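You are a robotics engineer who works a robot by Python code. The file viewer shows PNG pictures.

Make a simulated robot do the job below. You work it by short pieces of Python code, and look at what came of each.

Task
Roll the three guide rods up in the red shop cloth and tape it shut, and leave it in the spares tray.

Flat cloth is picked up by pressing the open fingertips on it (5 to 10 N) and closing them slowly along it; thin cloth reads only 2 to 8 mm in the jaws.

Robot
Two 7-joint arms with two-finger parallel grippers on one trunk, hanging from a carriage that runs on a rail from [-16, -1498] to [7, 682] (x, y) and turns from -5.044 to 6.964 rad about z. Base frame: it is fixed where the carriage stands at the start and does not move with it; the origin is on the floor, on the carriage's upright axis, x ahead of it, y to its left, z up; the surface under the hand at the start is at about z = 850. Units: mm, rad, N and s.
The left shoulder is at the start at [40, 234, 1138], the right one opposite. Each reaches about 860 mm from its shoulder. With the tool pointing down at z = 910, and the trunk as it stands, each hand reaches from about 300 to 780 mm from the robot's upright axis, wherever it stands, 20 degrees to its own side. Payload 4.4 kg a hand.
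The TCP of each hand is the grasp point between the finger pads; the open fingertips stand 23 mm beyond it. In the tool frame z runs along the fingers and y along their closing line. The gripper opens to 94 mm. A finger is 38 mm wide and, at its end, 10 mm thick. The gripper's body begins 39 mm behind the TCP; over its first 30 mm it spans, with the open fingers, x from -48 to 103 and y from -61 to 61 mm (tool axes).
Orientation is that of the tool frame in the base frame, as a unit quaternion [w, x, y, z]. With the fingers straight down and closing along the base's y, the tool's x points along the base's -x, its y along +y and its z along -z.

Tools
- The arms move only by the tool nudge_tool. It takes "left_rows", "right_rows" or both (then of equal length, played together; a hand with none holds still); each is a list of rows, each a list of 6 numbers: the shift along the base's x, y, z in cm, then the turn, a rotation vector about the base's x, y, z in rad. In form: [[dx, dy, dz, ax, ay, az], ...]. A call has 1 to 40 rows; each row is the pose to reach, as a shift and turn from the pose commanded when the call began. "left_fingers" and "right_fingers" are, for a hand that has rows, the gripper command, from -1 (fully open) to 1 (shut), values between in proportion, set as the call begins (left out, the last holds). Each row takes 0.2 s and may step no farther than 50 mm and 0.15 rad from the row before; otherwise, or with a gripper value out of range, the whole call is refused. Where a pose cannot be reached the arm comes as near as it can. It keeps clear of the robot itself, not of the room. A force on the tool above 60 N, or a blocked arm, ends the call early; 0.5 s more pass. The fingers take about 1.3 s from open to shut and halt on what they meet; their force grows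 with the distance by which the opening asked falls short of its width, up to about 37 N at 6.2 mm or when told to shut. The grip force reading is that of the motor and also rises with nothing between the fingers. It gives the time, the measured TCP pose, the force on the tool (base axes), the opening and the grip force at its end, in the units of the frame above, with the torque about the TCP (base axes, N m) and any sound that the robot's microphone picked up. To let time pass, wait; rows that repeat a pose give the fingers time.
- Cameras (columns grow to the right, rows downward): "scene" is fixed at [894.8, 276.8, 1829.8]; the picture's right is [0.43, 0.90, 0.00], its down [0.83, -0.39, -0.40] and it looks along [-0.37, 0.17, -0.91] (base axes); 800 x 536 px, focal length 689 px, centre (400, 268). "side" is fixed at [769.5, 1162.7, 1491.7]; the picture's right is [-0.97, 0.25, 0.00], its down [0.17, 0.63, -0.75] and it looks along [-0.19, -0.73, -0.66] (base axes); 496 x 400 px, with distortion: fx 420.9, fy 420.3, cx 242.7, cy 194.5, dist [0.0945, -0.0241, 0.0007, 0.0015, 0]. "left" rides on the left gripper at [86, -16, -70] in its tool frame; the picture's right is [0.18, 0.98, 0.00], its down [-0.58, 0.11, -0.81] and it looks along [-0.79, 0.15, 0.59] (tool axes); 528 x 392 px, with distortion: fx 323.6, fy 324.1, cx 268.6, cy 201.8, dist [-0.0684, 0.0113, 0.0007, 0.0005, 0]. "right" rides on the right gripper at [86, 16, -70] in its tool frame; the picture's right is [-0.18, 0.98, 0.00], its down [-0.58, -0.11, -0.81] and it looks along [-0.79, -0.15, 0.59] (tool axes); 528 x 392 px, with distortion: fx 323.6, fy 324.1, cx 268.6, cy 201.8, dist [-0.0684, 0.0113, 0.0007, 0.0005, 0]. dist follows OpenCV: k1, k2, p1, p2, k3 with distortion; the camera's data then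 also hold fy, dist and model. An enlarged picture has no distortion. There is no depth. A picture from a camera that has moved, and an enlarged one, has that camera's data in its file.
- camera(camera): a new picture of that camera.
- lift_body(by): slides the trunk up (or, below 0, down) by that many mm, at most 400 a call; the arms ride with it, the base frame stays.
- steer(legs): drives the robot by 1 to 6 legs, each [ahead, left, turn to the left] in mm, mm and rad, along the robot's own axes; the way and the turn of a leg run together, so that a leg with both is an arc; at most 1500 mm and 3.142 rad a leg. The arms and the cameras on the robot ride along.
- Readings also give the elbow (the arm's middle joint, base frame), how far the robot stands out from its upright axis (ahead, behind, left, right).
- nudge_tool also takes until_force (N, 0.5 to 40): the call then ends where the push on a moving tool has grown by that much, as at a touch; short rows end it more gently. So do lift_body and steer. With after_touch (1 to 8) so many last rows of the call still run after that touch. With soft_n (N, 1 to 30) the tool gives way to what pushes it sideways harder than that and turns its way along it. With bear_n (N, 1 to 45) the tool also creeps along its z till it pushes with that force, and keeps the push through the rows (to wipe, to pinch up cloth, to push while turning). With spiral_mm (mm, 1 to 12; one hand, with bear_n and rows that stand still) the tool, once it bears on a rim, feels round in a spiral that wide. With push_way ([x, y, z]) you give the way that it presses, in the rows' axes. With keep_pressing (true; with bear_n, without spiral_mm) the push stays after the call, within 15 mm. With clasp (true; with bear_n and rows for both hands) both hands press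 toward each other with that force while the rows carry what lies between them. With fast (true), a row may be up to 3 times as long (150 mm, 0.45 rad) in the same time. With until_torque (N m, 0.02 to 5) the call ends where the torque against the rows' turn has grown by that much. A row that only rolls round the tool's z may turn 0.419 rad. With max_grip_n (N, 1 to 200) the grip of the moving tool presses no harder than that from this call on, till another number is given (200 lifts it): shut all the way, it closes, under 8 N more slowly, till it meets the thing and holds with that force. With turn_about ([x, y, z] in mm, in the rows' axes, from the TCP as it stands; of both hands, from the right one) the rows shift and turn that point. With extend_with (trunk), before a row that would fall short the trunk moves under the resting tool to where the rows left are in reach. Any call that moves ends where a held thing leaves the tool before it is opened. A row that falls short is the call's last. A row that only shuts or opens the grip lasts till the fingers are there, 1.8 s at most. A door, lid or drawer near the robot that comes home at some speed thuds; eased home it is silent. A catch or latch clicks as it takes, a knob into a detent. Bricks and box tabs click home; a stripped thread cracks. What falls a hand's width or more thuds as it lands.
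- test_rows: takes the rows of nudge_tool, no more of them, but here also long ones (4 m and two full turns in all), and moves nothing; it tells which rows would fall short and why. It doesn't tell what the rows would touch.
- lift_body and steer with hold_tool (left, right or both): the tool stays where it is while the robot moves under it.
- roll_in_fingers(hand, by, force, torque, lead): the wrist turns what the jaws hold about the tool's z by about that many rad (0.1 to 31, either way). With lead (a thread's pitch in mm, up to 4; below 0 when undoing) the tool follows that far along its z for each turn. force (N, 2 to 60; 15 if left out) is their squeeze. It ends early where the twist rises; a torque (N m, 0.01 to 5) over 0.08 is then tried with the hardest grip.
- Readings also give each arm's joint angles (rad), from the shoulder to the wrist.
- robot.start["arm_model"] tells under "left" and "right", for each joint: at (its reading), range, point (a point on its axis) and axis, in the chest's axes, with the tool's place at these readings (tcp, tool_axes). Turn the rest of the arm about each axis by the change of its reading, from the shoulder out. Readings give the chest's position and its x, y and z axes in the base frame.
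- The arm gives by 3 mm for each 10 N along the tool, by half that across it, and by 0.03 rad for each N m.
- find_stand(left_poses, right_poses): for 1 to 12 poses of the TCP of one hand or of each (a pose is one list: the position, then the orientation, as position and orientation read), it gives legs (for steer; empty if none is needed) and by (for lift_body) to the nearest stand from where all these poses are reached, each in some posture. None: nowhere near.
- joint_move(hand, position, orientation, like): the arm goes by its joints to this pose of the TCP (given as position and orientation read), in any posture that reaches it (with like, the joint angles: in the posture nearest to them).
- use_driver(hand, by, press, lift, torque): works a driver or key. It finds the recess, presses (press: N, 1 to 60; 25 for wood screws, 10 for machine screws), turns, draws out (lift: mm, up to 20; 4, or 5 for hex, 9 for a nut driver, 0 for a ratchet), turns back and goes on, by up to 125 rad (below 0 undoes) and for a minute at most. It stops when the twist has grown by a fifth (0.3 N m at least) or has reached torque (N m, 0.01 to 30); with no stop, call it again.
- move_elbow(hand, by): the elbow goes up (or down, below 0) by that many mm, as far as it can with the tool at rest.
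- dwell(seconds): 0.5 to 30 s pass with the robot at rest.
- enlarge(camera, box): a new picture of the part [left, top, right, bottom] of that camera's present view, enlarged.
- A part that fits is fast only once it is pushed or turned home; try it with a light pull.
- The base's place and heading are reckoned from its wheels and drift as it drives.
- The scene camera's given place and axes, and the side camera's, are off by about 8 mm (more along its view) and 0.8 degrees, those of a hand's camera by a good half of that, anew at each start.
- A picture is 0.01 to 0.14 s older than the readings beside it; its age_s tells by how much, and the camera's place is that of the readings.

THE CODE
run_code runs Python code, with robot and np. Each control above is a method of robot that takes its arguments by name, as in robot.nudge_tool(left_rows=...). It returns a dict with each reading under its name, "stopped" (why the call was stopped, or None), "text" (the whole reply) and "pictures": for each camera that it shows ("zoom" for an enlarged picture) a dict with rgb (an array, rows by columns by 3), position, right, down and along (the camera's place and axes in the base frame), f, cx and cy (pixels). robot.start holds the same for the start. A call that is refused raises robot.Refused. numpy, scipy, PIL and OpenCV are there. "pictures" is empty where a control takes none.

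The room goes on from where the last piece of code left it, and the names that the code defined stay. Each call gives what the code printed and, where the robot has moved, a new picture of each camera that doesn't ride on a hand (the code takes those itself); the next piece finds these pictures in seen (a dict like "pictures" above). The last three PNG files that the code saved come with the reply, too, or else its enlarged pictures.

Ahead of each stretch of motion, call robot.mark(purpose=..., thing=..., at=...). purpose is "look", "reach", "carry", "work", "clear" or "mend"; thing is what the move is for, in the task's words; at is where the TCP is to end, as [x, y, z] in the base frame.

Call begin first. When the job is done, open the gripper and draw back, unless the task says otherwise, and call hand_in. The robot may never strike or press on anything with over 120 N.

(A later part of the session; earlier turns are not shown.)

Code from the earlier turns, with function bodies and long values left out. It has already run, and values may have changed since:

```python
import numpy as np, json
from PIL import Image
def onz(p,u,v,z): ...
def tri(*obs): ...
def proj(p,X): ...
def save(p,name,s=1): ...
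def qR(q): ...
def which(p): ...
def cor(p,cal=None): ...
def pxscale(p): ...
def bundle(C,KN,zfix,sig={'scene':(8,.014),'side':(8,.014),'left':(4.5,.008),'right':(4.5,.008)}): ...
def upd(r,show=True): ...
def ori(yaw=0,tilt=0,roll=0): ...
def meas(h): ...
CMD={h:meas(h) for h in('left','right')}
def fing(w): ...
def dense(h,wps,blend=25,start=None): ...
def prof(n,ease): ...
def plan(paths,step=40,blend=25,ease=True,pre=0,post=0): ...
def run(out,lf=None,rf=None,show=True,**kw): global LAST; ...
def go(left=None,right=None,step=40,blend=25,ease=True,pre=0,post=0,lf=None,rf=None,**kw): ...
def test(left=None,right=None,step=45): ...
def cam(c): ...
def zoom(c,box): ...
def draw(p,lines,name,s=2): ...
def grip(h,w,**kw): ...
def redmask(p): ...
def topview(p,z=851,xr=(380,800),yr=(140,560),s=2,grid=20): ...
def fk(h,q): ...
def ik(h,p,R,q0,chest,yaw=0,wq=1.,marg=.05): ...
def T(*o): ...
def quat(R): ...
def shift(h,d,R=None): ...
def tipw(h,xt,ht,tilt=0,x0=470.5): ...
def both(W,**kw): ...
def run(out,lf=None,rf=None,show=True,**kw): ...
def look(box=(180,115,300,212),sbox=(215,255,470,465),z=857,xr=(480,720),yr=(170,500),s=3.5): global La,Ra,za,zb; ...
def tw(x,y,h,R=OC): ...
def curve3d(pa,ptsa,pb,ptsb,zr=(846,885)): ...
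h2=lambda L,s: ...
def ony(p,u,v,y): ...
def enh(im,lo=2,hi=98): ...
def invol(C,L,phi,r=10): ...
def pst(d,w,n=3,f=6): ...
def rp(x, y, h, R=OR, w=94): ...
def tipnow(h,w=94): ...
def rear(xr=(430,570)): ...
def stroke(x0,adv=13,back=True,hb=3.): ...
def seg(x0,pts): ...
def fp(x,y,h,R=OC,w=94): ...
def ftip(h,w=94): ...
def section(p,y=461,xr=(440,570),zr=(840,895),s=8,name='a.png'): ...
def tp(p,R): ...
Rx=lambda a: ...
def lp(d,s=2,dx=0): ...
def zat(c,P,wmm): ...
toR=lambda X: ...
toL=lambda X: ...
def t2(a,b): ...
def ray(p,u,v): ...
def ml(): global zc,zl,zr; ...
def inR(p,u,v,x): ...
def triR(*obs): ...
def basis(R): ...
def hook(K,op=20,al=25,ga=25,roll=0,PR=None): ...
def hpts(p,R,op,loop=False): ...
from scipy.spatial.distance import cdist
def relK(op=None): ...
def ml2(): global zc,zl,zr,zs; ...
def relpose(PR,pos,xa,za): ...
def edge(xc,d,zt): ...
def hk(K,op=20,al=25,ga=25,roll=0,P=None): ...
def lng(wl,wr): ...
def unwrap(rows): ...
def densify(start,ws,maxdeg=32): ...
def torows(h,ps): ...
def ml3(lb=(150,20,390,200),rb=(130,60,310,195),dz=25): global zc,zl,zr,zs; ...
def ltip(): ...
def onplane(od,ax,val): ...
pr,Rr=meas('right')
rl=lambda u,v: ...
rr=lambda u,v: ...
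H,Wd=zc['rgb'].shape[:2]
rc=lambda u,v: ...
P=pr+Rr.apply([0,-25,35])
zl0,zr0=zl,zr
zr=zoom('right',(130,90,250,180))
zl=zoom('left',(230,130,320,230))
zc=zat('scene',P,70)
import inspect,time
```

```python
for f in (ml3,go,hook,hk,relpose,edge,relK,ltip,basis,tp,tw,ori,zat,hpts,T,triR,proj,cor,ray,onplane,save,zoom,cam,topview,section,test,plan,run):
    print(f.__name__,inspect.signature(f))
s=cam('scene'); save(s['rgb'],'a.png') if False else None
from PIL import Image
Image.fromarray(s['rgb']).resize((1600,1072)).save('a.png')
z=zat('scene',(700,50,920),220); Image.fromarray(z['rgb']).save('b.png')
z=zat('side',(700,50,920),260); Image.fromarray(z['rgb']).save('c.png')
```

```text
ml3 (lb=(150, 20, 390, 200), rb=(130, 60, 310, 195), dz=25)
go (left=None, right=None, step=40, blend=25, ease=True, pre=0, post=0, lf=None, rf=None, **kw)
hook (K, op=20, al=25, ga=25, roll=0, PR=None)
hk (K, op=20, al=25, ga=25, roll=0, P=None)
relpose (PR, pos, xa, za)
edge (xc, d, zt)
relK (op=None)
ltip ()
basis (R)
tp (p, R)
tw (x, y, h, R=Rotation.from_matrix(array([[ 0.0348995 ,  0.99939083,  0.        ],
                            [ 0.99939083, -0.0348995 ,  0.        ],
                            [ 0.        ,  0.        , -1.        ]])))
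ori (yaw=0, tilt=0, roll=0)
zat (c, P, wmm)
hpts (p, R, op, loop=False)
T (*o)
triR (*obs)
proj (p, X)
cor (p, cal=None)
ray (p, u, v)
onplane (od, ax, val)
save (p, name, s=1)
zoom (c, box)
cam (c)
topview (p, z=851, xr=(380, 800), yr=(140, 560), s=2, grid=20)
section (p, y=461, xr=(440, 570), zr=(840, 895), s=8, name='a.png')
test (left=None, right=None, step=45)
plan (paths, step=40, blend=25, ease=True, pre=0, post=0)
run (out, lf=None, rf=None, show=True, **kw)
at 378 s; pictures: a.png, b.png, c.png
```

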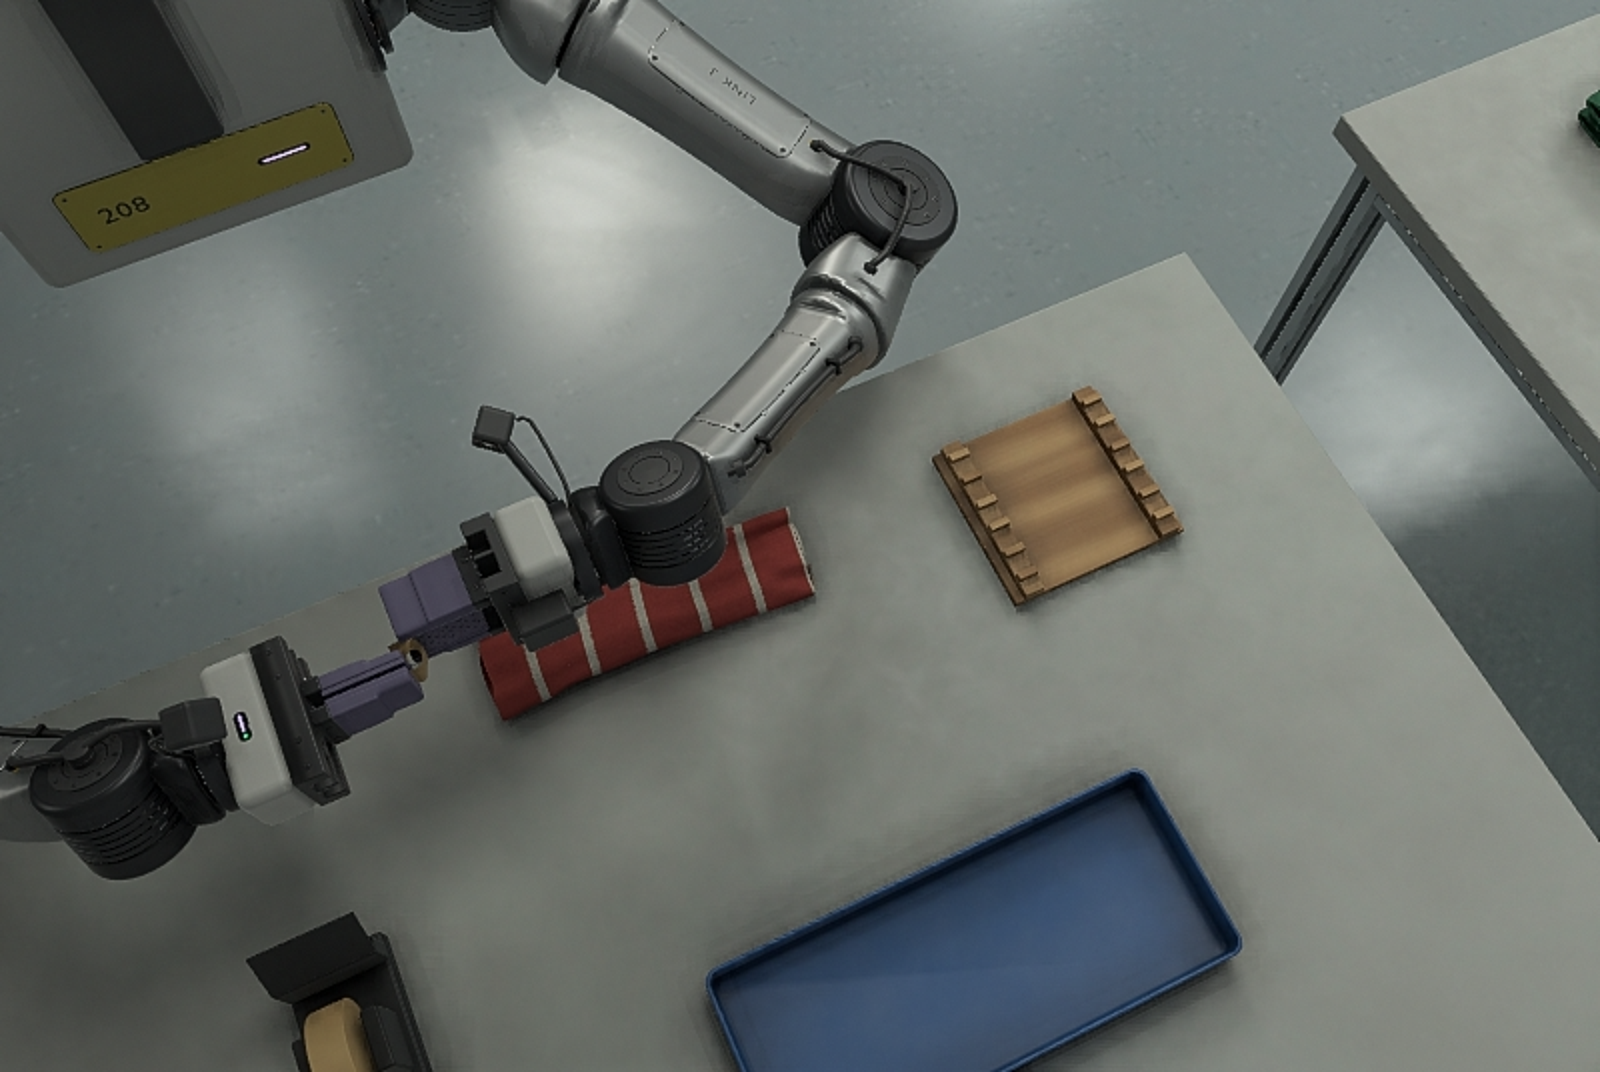

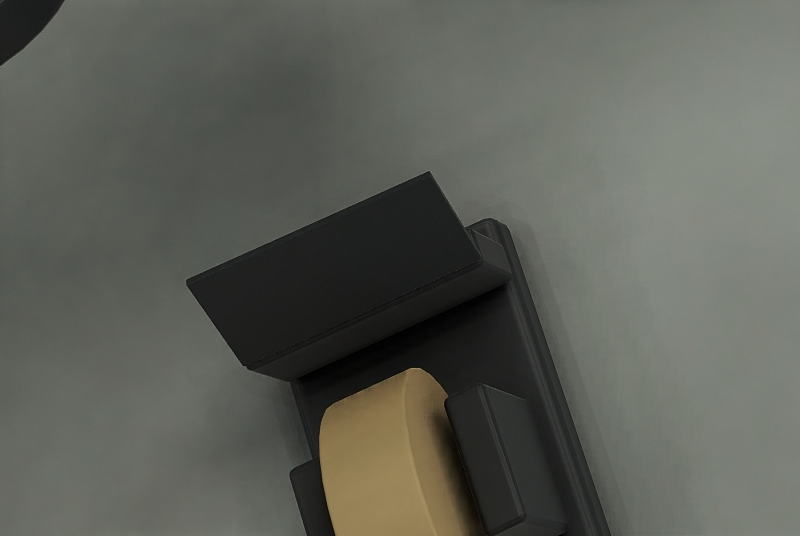

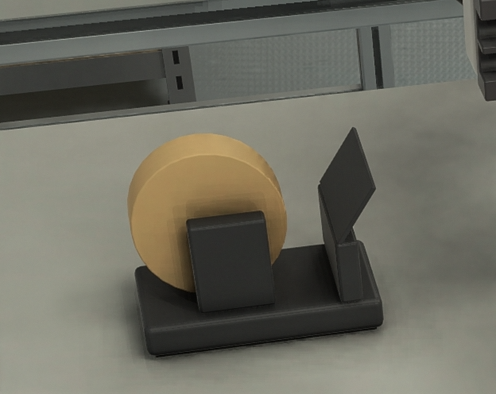

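```python
Pq=np.array([527,178,1000.])
z1=zat('scene',Pq,75); z2=zat('side',Pq,90)
Image.fromarray(z1['rgb']).resize((1400,938),Image.LANCZOS).save('a.png')
Image.fromarray(z2['rgb']).resize((1240,int(1240*z2['rgb'].shape[0]/z2['rgb'].shape[1])),Image.LANCZOS).save('b.png')
r=cam('right'); l=cam('left')
Image.fromarray(np.hstack([l['rgb'],r['rgb']])).resize((1584,588),Image.LANCZOS).save('c.png')
print(z1['rgb'].shape,z2['rgb'].shape,z1['f'],z2['f'])
print(LAST['left']['text'][:900] if isinstance(LAST,dict) and 'left' in LAST and isinstance(LAST['left'],dict) and 'text' in LAST['left'] else str(LAST)[:1500])
```

```text
(536, 800, 3) (394, 496, 3) 8395.0 5989.8
{'stopped': None, 'text': "clock: 378.2\nleft_position: [502.3, 199.0, 1011.2]\nleft_orientation: [0.001, 0.001, 0.708, -0.706]\nleft_contact_force: [-0.5, 0.2, 0.8]\nleft_mean force: [-0.08, -0.21, -0.21]\nleft_wrist_torque: [0.0, 0.02, 0.02]\nleft_opening: 28.2\nleft_gripper_force: 0.0\nleft_joint angles: [1.052, 0.703, -1.079, 1.869, 2.428, -0.588, 0.435]\nleft_elbow: [311.2, 617.7, 947.6]\nright_position: [540.3, 152.6, 1015.1]\nright_orientation: [-0.498, 0.503, 0.497, 0.502]\nright_contact_force: [0.0, 0.8, 0.0]\nright_mean force: [0.1, 0.48, -0.11]\nright_wrist_torque: [-0.01, 0.01, -0.02]\nright_opening: 1.4\nright_gripper_force: 37.4\nright_joint angles: [1.084, 0.59, -1.068, 1.721, -0.74, 0.635, -1.127]\nright_elbow: [335.3, -257.2, 943.6]\nleft joints allow a turn about the tool's z of: [3.84, -2.793]\ntrunk travel left (down, up): [-221.0, 549.0]\nrobot x, y, heading: [0.5, 165.0, -0.002]\nstands out: [595.0, 94.0, 535.0, 501.0]\nchest position: [1.8, 164.2, 1083.4]\nchest axes: [[1.0, -0.0022, 0.0], [0.0022, 1.0, 0.0], [0.0, 0.0, 1.0]]\nstops so far: 2, the hardest at 100 N", 'clock': 378.2, 'left_position':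 [502.3, 199.0, 1011.2], 'left_orientation': [0.001, 0.001, 0.708, -0.706], 'left_contact_force': [-0.5, 0.2, 0.8], 'left_mean force': [-0.08, -0.21, -0.21], 'left_wrist_torque': [0.0, 0.02, 0.02], 'left_opening': 28.2, 'left_gripper_force': 0.0, 'left_joint angles': [1.052, 0.703, -1.079, 1.869, 2.428, -0.588, 0.435], 'left_elbow': [311.2, 617.7, 947.6], 'rig
at 378 s; pictures: a.png, b.png, c.png
```

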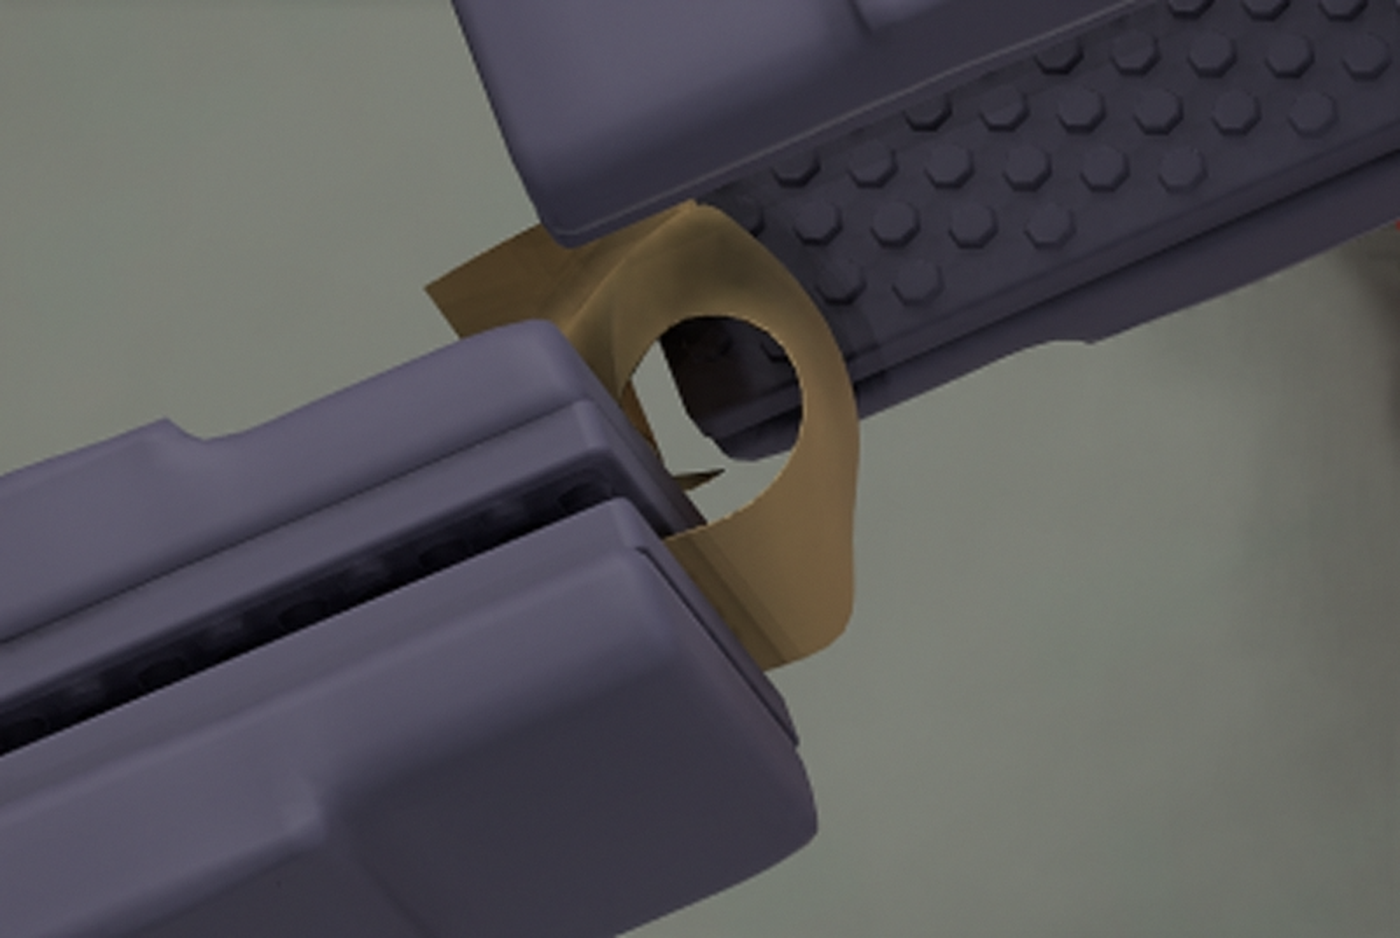

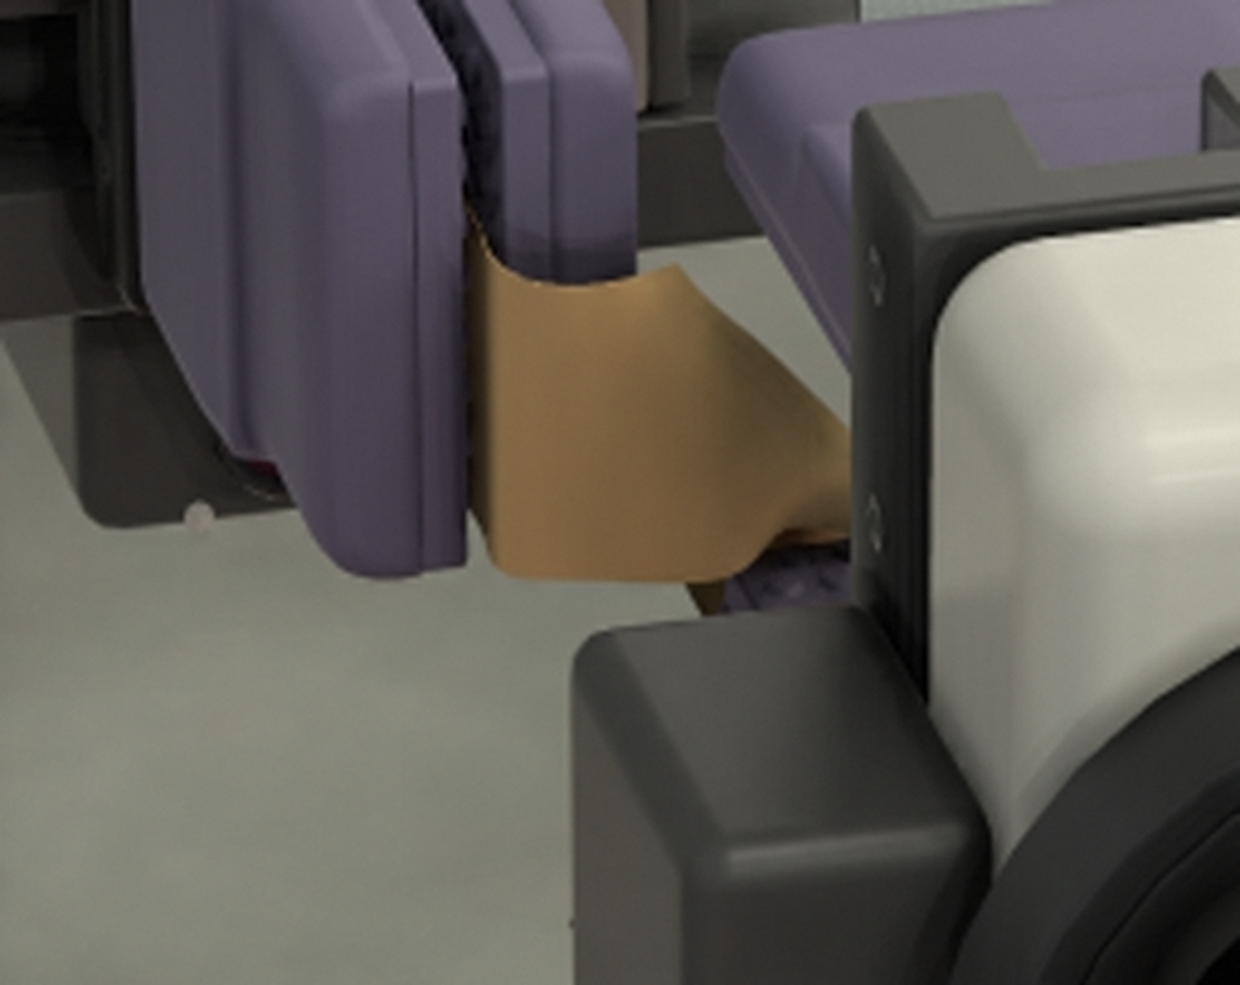

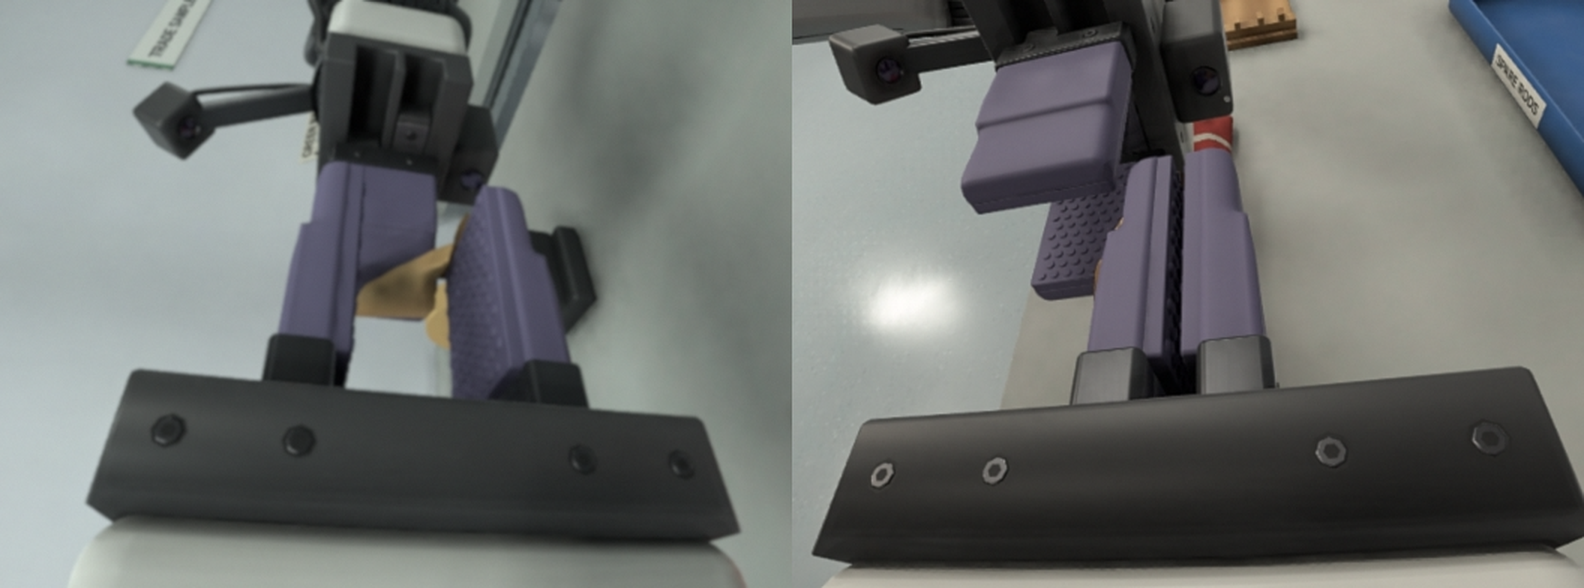

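```python
def rf_(X):
    p,R=meas('right'); q=R.inv().apply(np.array(X)-p); return np.round([q[0],-q[1],q[2]],1)
def lf_(X):
    p,R=meas('left'); return np.round(R.inv().apply(np.array(X)-p),1)
zl_=zoom('left',[170,70,390,235]); print(zl_['rgb'].shape)
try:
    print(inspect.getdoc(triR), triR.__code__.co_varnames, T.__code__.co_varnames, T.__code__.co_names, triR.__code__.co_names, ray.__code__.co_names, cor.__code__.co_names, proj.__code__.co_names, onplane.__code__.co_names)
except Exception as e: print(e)
k=zl_['rgb'].shape[1]/1056
a=(z1,425/1.75,290/1.75); b=(zl_,680*k,348*k)
for f in (T,triR):
    try: print(f.__name__,f(a,b))
    except Exception as e: print(f.__name__,'err',e)
```

```text
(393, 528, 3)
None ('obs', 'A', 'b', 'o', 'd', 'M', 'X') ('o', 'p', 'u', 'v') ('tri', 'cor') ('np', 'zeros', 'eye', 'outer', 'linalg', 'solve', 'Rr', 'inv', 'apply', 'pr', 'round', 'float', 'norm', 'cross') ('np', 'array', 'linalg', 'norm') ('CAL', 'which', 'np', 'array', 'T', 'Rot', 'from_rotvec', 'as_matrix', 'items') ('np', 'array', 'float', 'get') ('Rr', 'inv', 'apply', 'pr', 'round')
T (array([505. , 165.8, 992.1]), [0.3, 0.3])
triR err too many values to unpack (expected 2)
at 378 s; pictures: 910_zoom.png
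```

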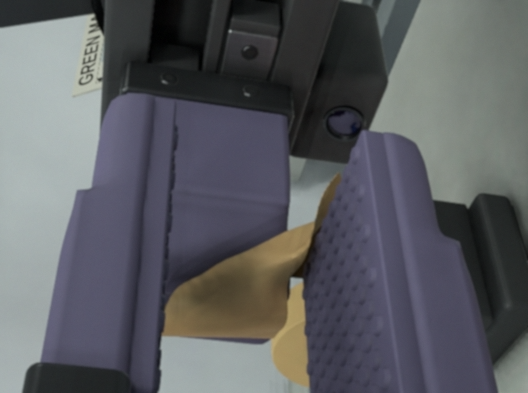

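```python
from PIL import ImageDraw
def fbox(h,op,sgn,th=10):
    p,R=meas(h)
    y0=sgn*op/2; y1=sgn*(op/2+th)
    P=[(-19,y0,23),(19,y0,23),(19,y1,23),(-19,y1,23),(-19,y0,-10),(19,y0,-10),(19,y1,-10),(-19,y1,-10)]
    E=[(0,1),(1,2),(2,3),(3,0),(0,4),(1,5),(2,6),(3,7)]
    P=p+R.apply(np.array(P,float)); return [(P[i],P[j]) for i,j in E]
def overlay(z,name,s,extra=()):
    im=Image.fromarray(z['rgb']).resize((int(z['rgb'].shape[1]*s),int(z['rgb'].shape[0]*s)),Image.LANCZOS); d=ImageDraw.Draw(im); c=cor(z)
    for h,col in (('left',(0,255,0)),('right',(255,255,0))):
        op=LAST[h+'_opening']
        for sg in (1,-1):
            for A,B in fbox(h,op,sg):
                a=np.array(proj(c,A))*s; b=np.array(proj(c,B))*s
                d.line([tuple(a[:2]),tuple(b[:2])],fill=col,width=1)
    for X in extra:
        a=np.array(proj(c,X))*s; d.ellipse([a[0]-4,a[1]-4,a[0]+4,a[1]+4],outline=(255,0,0))
    im.save(name)
overlay(z1,'a.png',1.75,[(505,165.8,992.1)]); overlay(z2,'b.png',2.5); overlay(zl_,'c.png',2,[(505,165.8,992.1)])
```

```text
at 378 s; pictures: a.png, b.png, c.png
```

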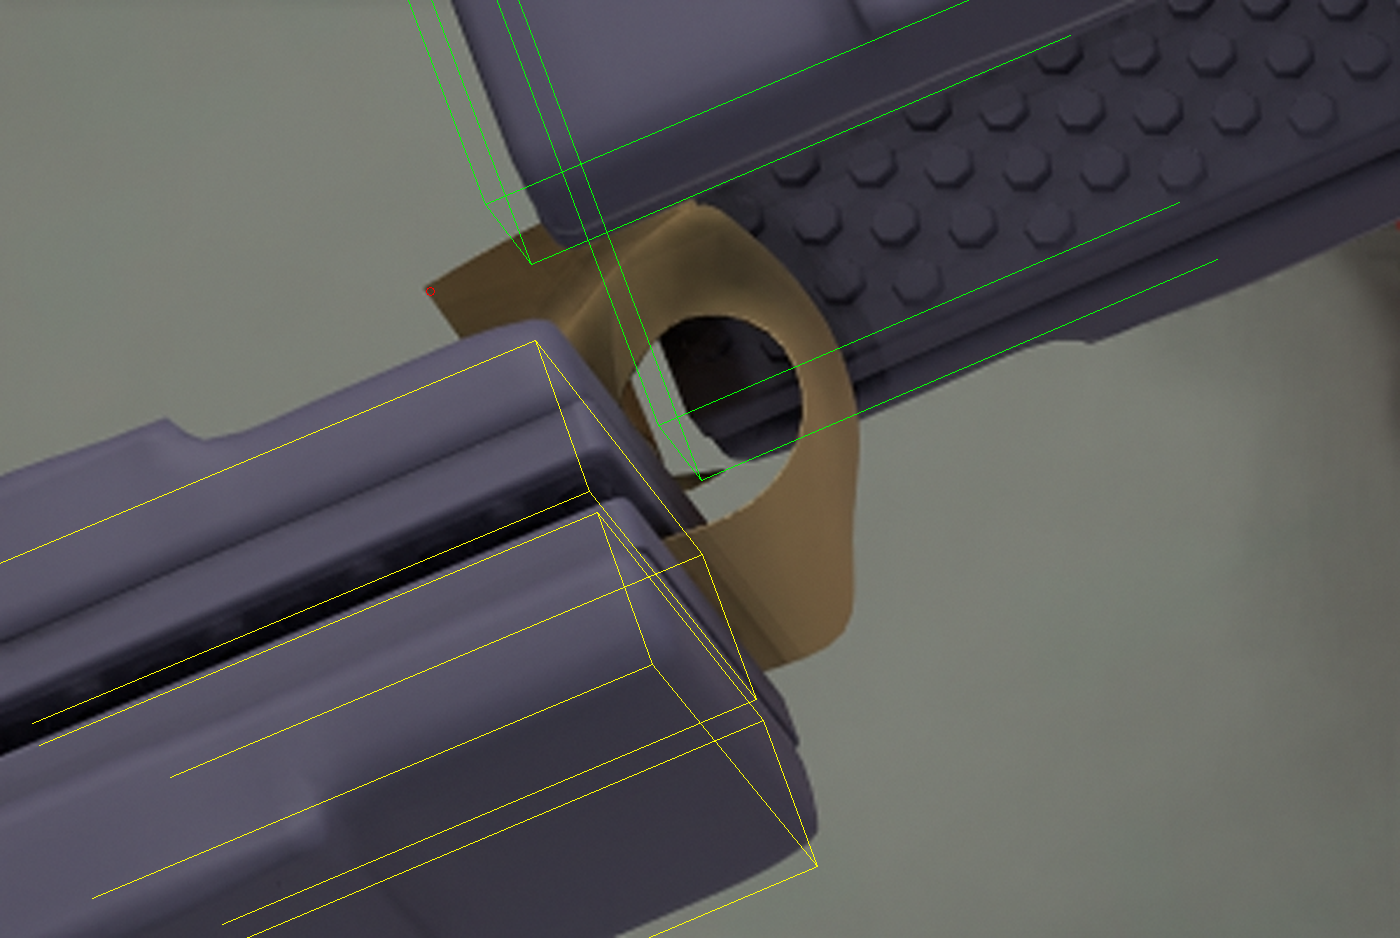

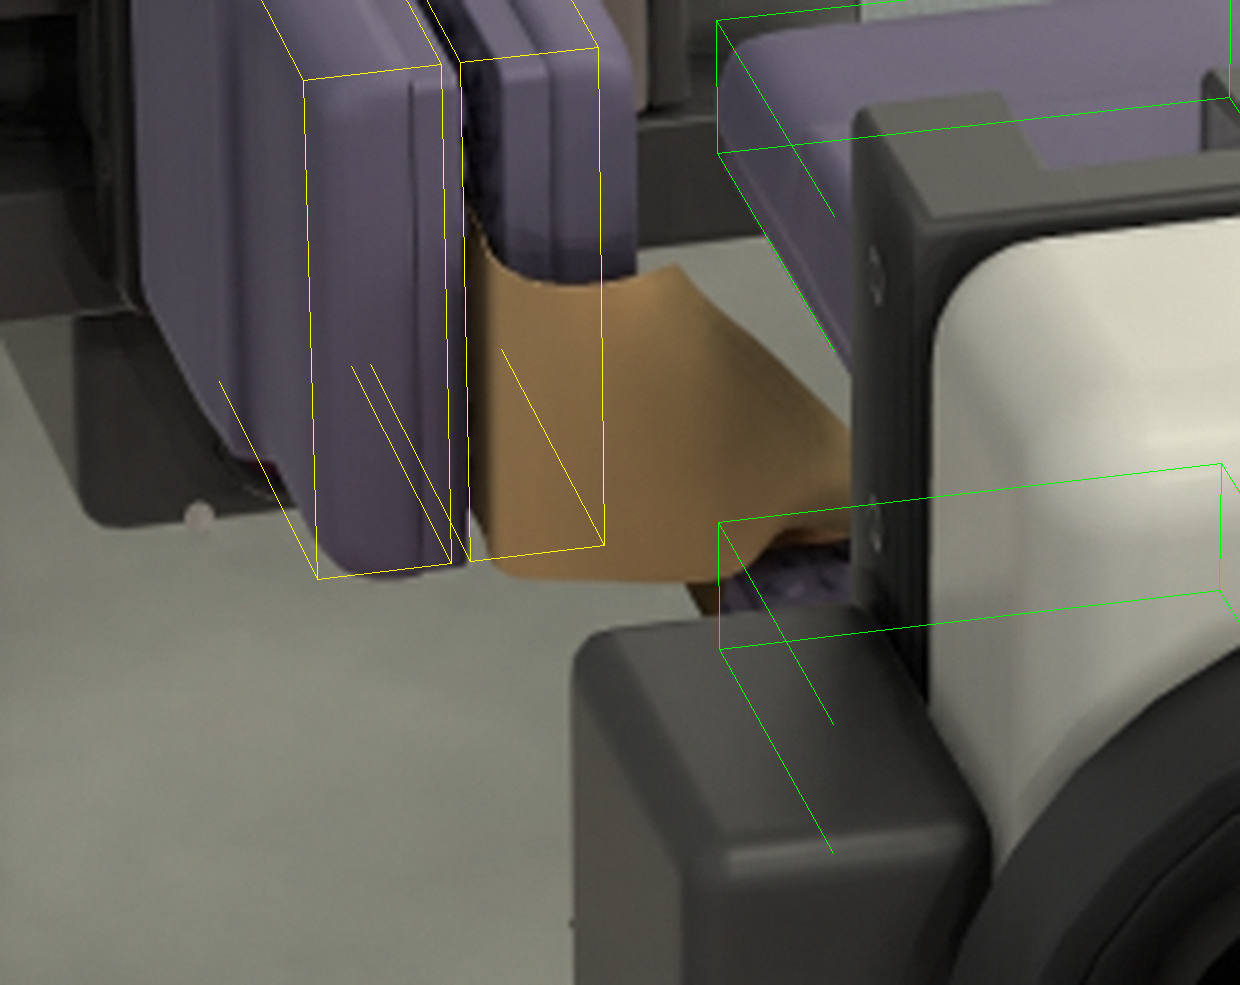

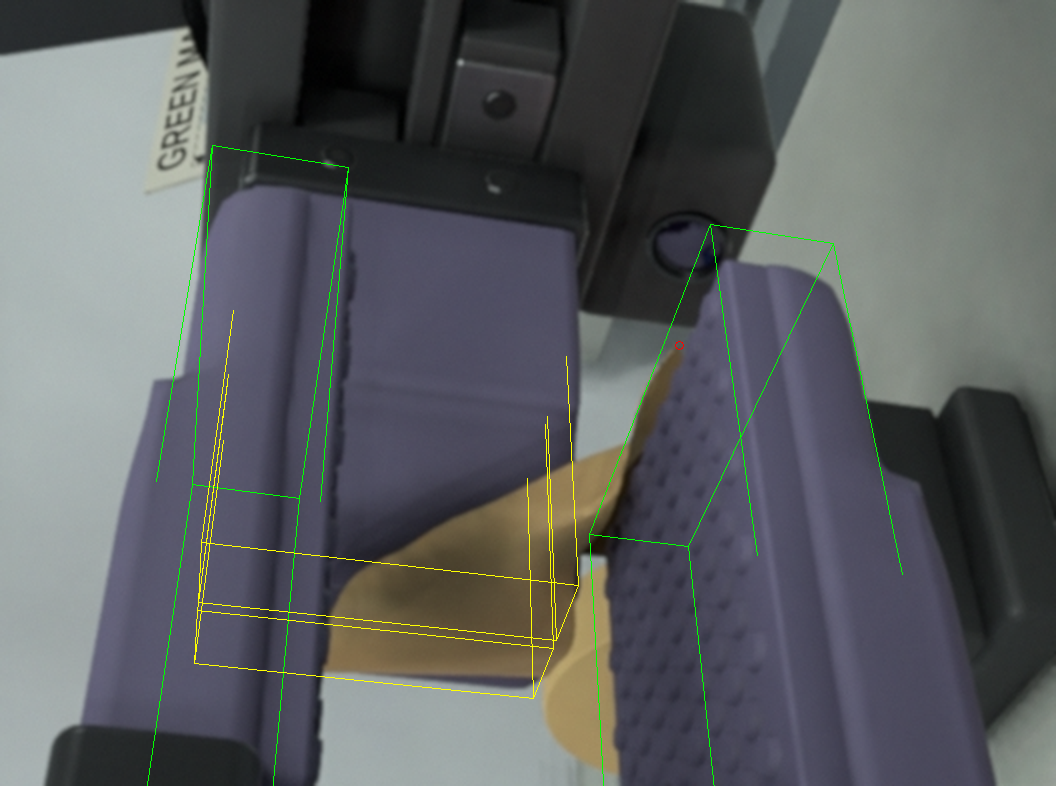

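```python
names=[k for k,v in globals().items() if isinstance(v,dict) and 'rgb' in v]
print([(k,globals()[k]['rgb'].shape[:2],round(float(globals()[k]['f']))) for k in names])
print(robot.start['pictures'].keys())
```

```text
[('S0', (536, 800), 689), ('D0', (400, 496), 421), ('zs_rod', (536, 800), 2297), ('zs_tape', (536, 800), 2932), ('zd_tape', (394, 496), 2231), ('zd_rod', (394, 496), 1052), ('zs_cl', (536, 800), 1531), ('zd_cl', (394, 496), 1397), ('p', (392, 528), 324), ('L0', (392, 528), 324), ('R0', (392, 528), 324), ('z1', (536, 800), 8395), ('z2', (394, 496), 5990), ('z3', (394, 496), 2110), ('r', (392, 528), 324), ('L1', (392, 528), 324), ('R1', (392, 528), 324), ('L2', (392, 528), 324), ('R2', (392, 528), 324), ('s', (536, 800), 689), ('L3', (392, 528), 324), ('L4', (392, 528), 324), ('za', (536, 800), 1759), ('zb', (394, 496), 1955), ('L5', (392, 528), 324), ('L6', (392, 528), 324), ('L7', (392, 528), 324), ('L8', (392, 528), 324), ('L9', (392, 528), 324), ('za2', (536, 800), 2841), ('zb2', (394, 496), 1486), ('La', (392, 528), 324), ('Ra', (392, 528), 324), ('p_', (392, 528), 324), ('Rz', (393, 528), 724), ('Lz', (393, 528), 661), ('Sz', (536, 800), 2309), ('Dz', (394, 496), 2438), ('Dr', (394, 496), 4164), ('Sl', (536, 800), 6126), ('zl', (393, 528), 757), ('zr', (393, 528), 916), ('zs', (394, 496), 4466), ('zr2', (393, 528), 536), ('zt', (394, 496), 6527), ('zs2', (394, 496), 2132), ('zr0', (393, 528), 1376), ('zr1', (393, 528), 609), ('zt0', (536, 800), 8208), ('z', (394, 496), 2314), ('zc', (536, 800), 5130), ('q1', (393, 528), 1136), ('q2', (393, 528), 776), ('ql', (393, 528), 1122), ('qc', (536, 800), 7388), ('zc2', (536, 800), 9720), ('zl0', (393, 528), 1268), ('l', (392, 528), 324), ('zl_', (393, 528), 757)]
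dict_keys(['scene', 'right', 'left', 'side'])
at 378 s; pictures: none, as the robot has not moved
```

```python
def mosaic(L,name,w=520,h=400,cols=3):
    rows=(len(L)+cols-1)//cols; M=Image.new('RGB',(w*cols,h*rows))
    for i,k in enumerate(L):
        v=globals()[k] if isinstance(k,str) else k
        im=Image.fromarray(v['rgb']).resize((w,h),Image.LANCZOS)
        if isinstance(k,str): ImageDraw.Draw(im).text((5,5),k,fill=(255,255,0))
        M.paste(im,((i%cols)*w,(i//cols)*h))
    M.save(name)
mosaic(['zs_tape','zd_tape','zt','zs2','zt0','zr0'],'a.png')
mosaic(['zr1','zr2','q1','q2','ql','qc'],'b.png')
mosaic(['zc2','zl0','z3','Dr','Sl','Rz'],'c.png')
```

```text
at 378 s; pictures: a.png, b.png, c.png
```

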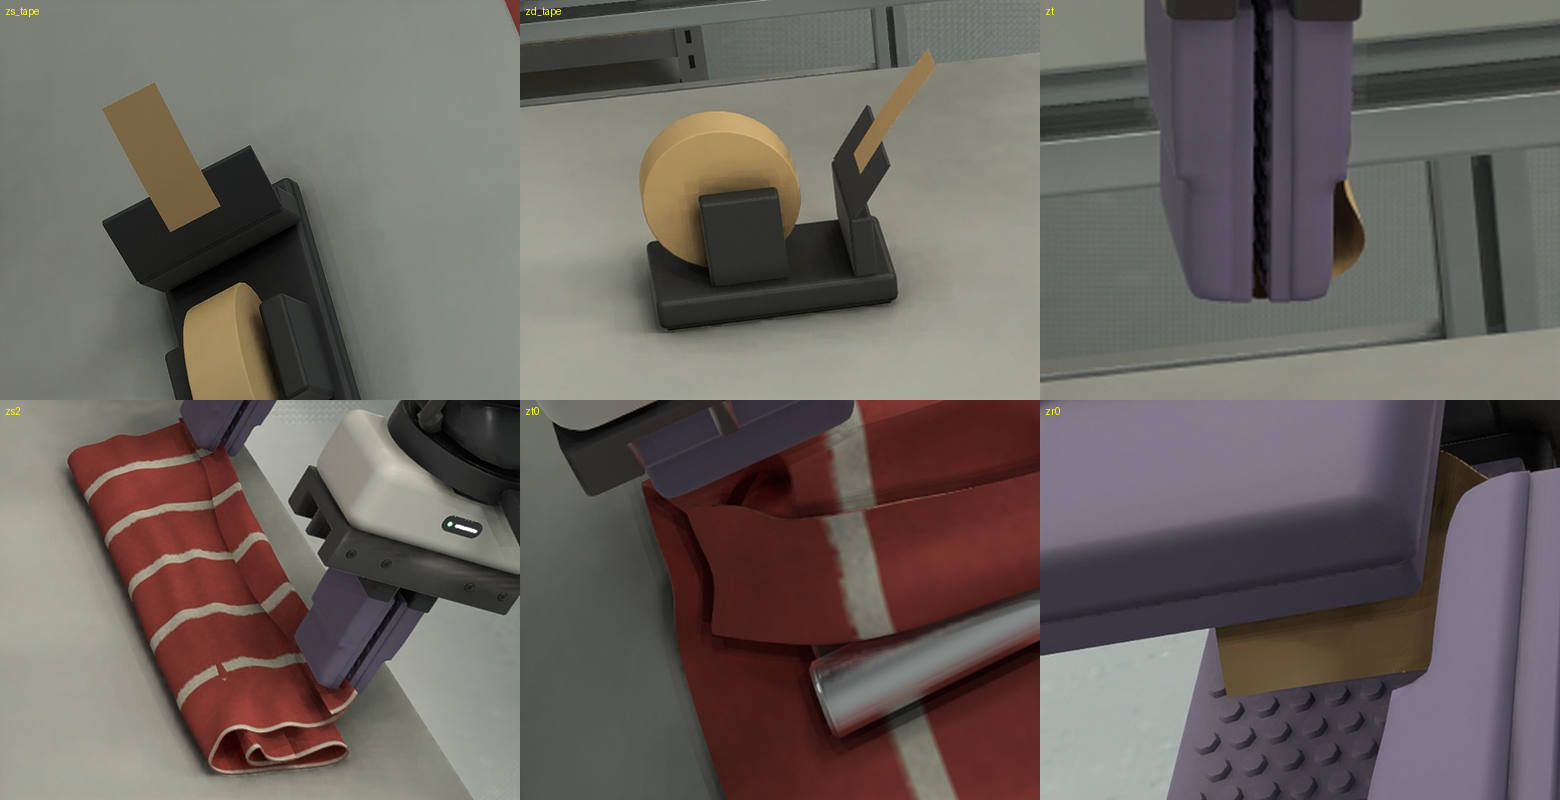

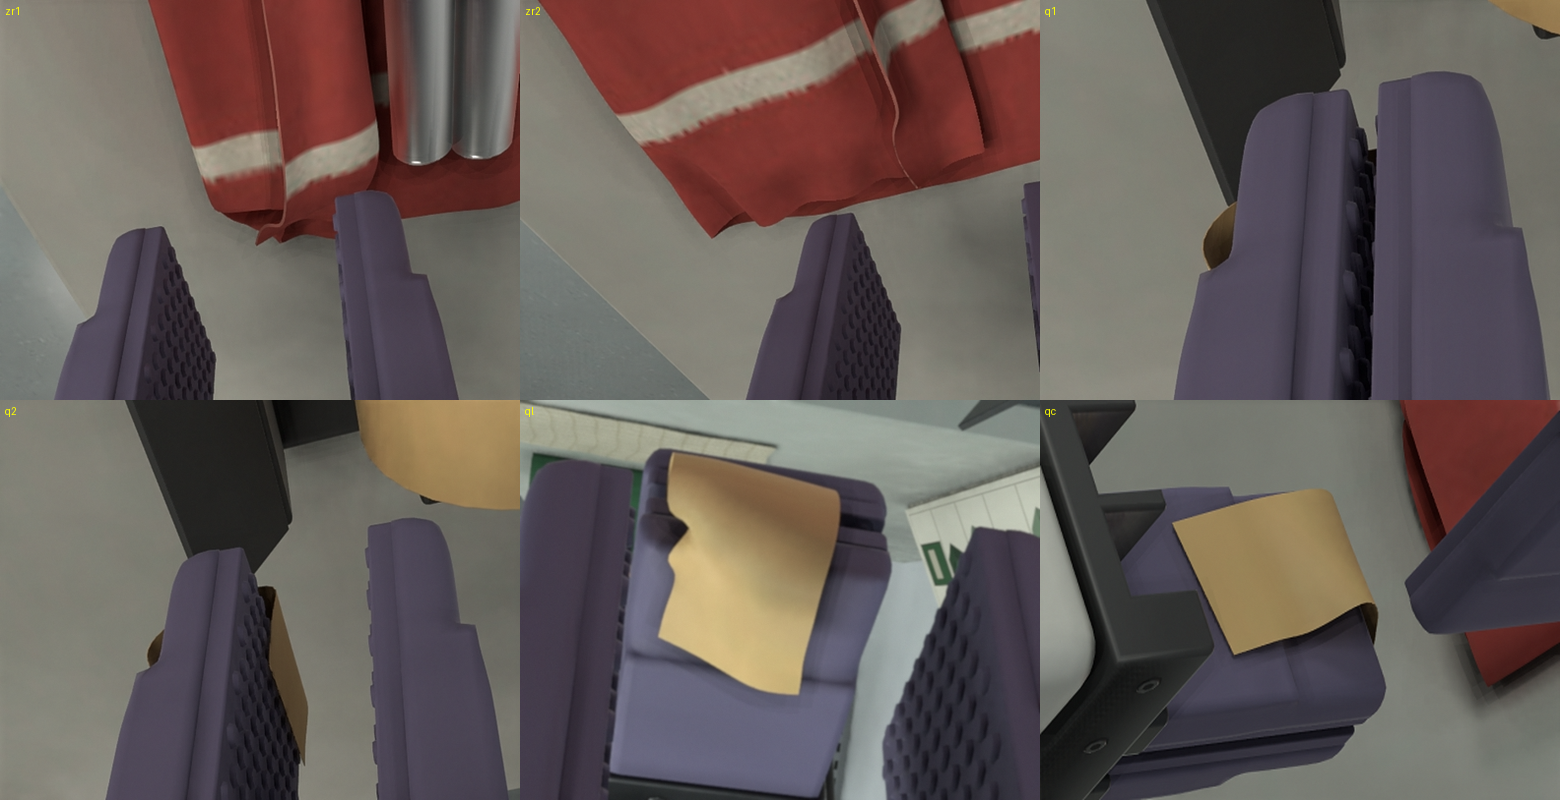

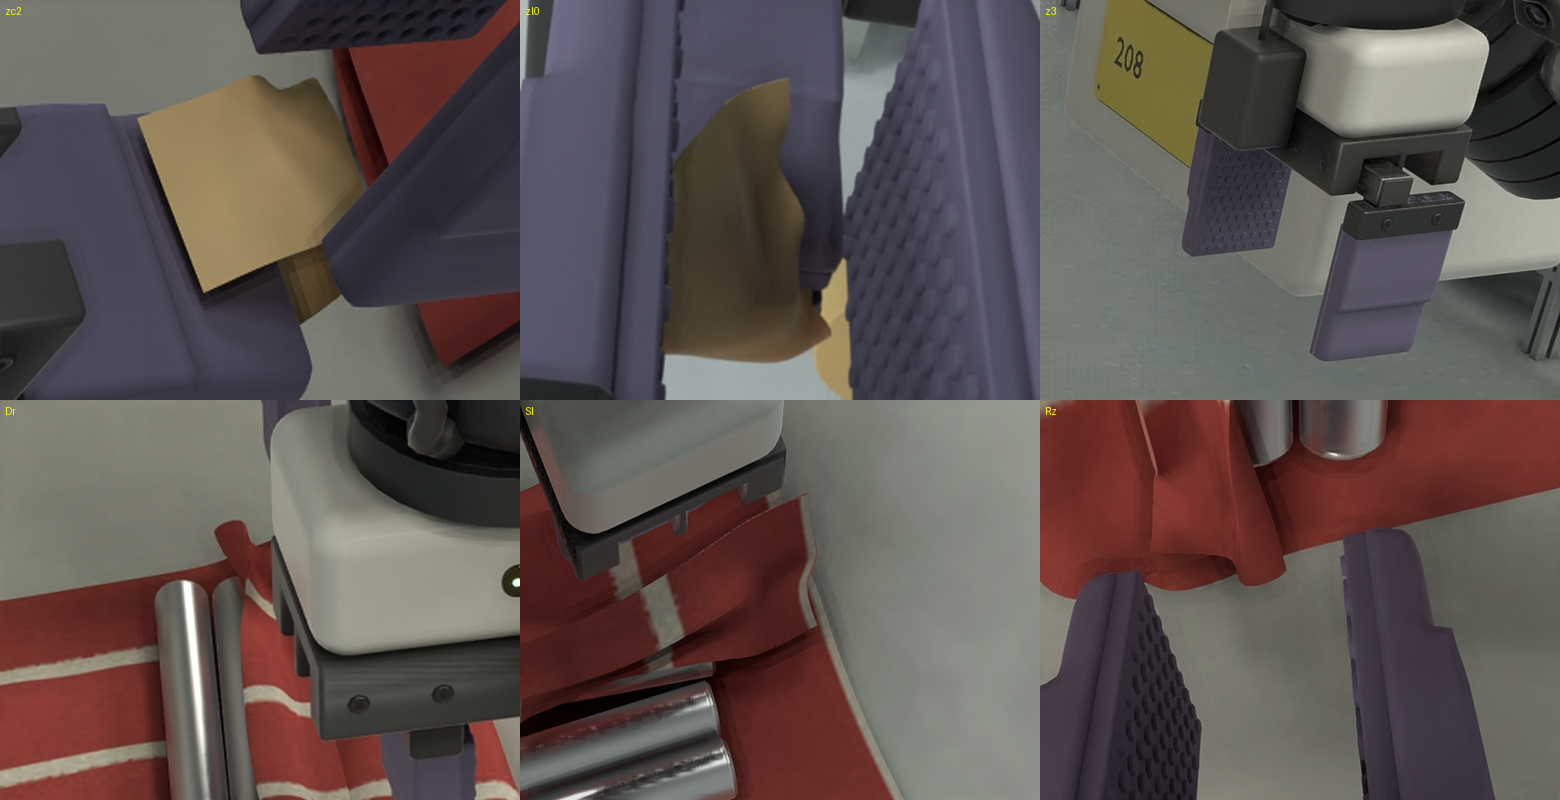

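```python
def views(Pq=(520,176,998),w1=80,w2=100,lb=(170,70,390,235),rb=(130,80,330,230)):
    global v1,v2,v3,v4
    v1=zat('scene',np.array(Pq,float),w1); v2=zat('side',np.array(Pq,float),w2); v3=zoom('left',list(lb)); v4=zoom('right',list(rb))
    Image.fromarray(v1['rgb']).resize((1200,804),Image.LANCZOS).save('a.png')
    Image.fromarray(v2['rgb']).resize((992,788),Image.LANCZOS).save('b.png')
    M=Image.new('RGB',(1584,590)); M.paste(Image.fromarray(v3['rgb']).resize((792,590),Image.LANCZOS),(0,0)); M.paste(Image.fromarray(v4['rgb']).resize((792,590),Image.LANCZOS),(792,0)); M.save('c.png')
p0,R0_=CMD['left']; print(p0,CMD['right'][0])
robot.mark(purpose='mend',thing='curled tape strip',at=list(map(float,p0+[0,4,0])))
r_=go(left=[(p0+np.array([0,4.,0]),R0_)],step=2,post=1)
views()
```

```text
[ 501.4  197.7 1011. ] [ 540.  152. 1015.]
t 379.2 stopped: None
   left [502.4, 203.4, 1011.3] cmd [ 501.4  201.7 1011. ] F [-0.4, -0.1, -0.5] T [-0.01, 0.0, 0.04] open 28.2 g 0.0
at 379 s; pictures: scene, side, a.png, b.png, c.png
```

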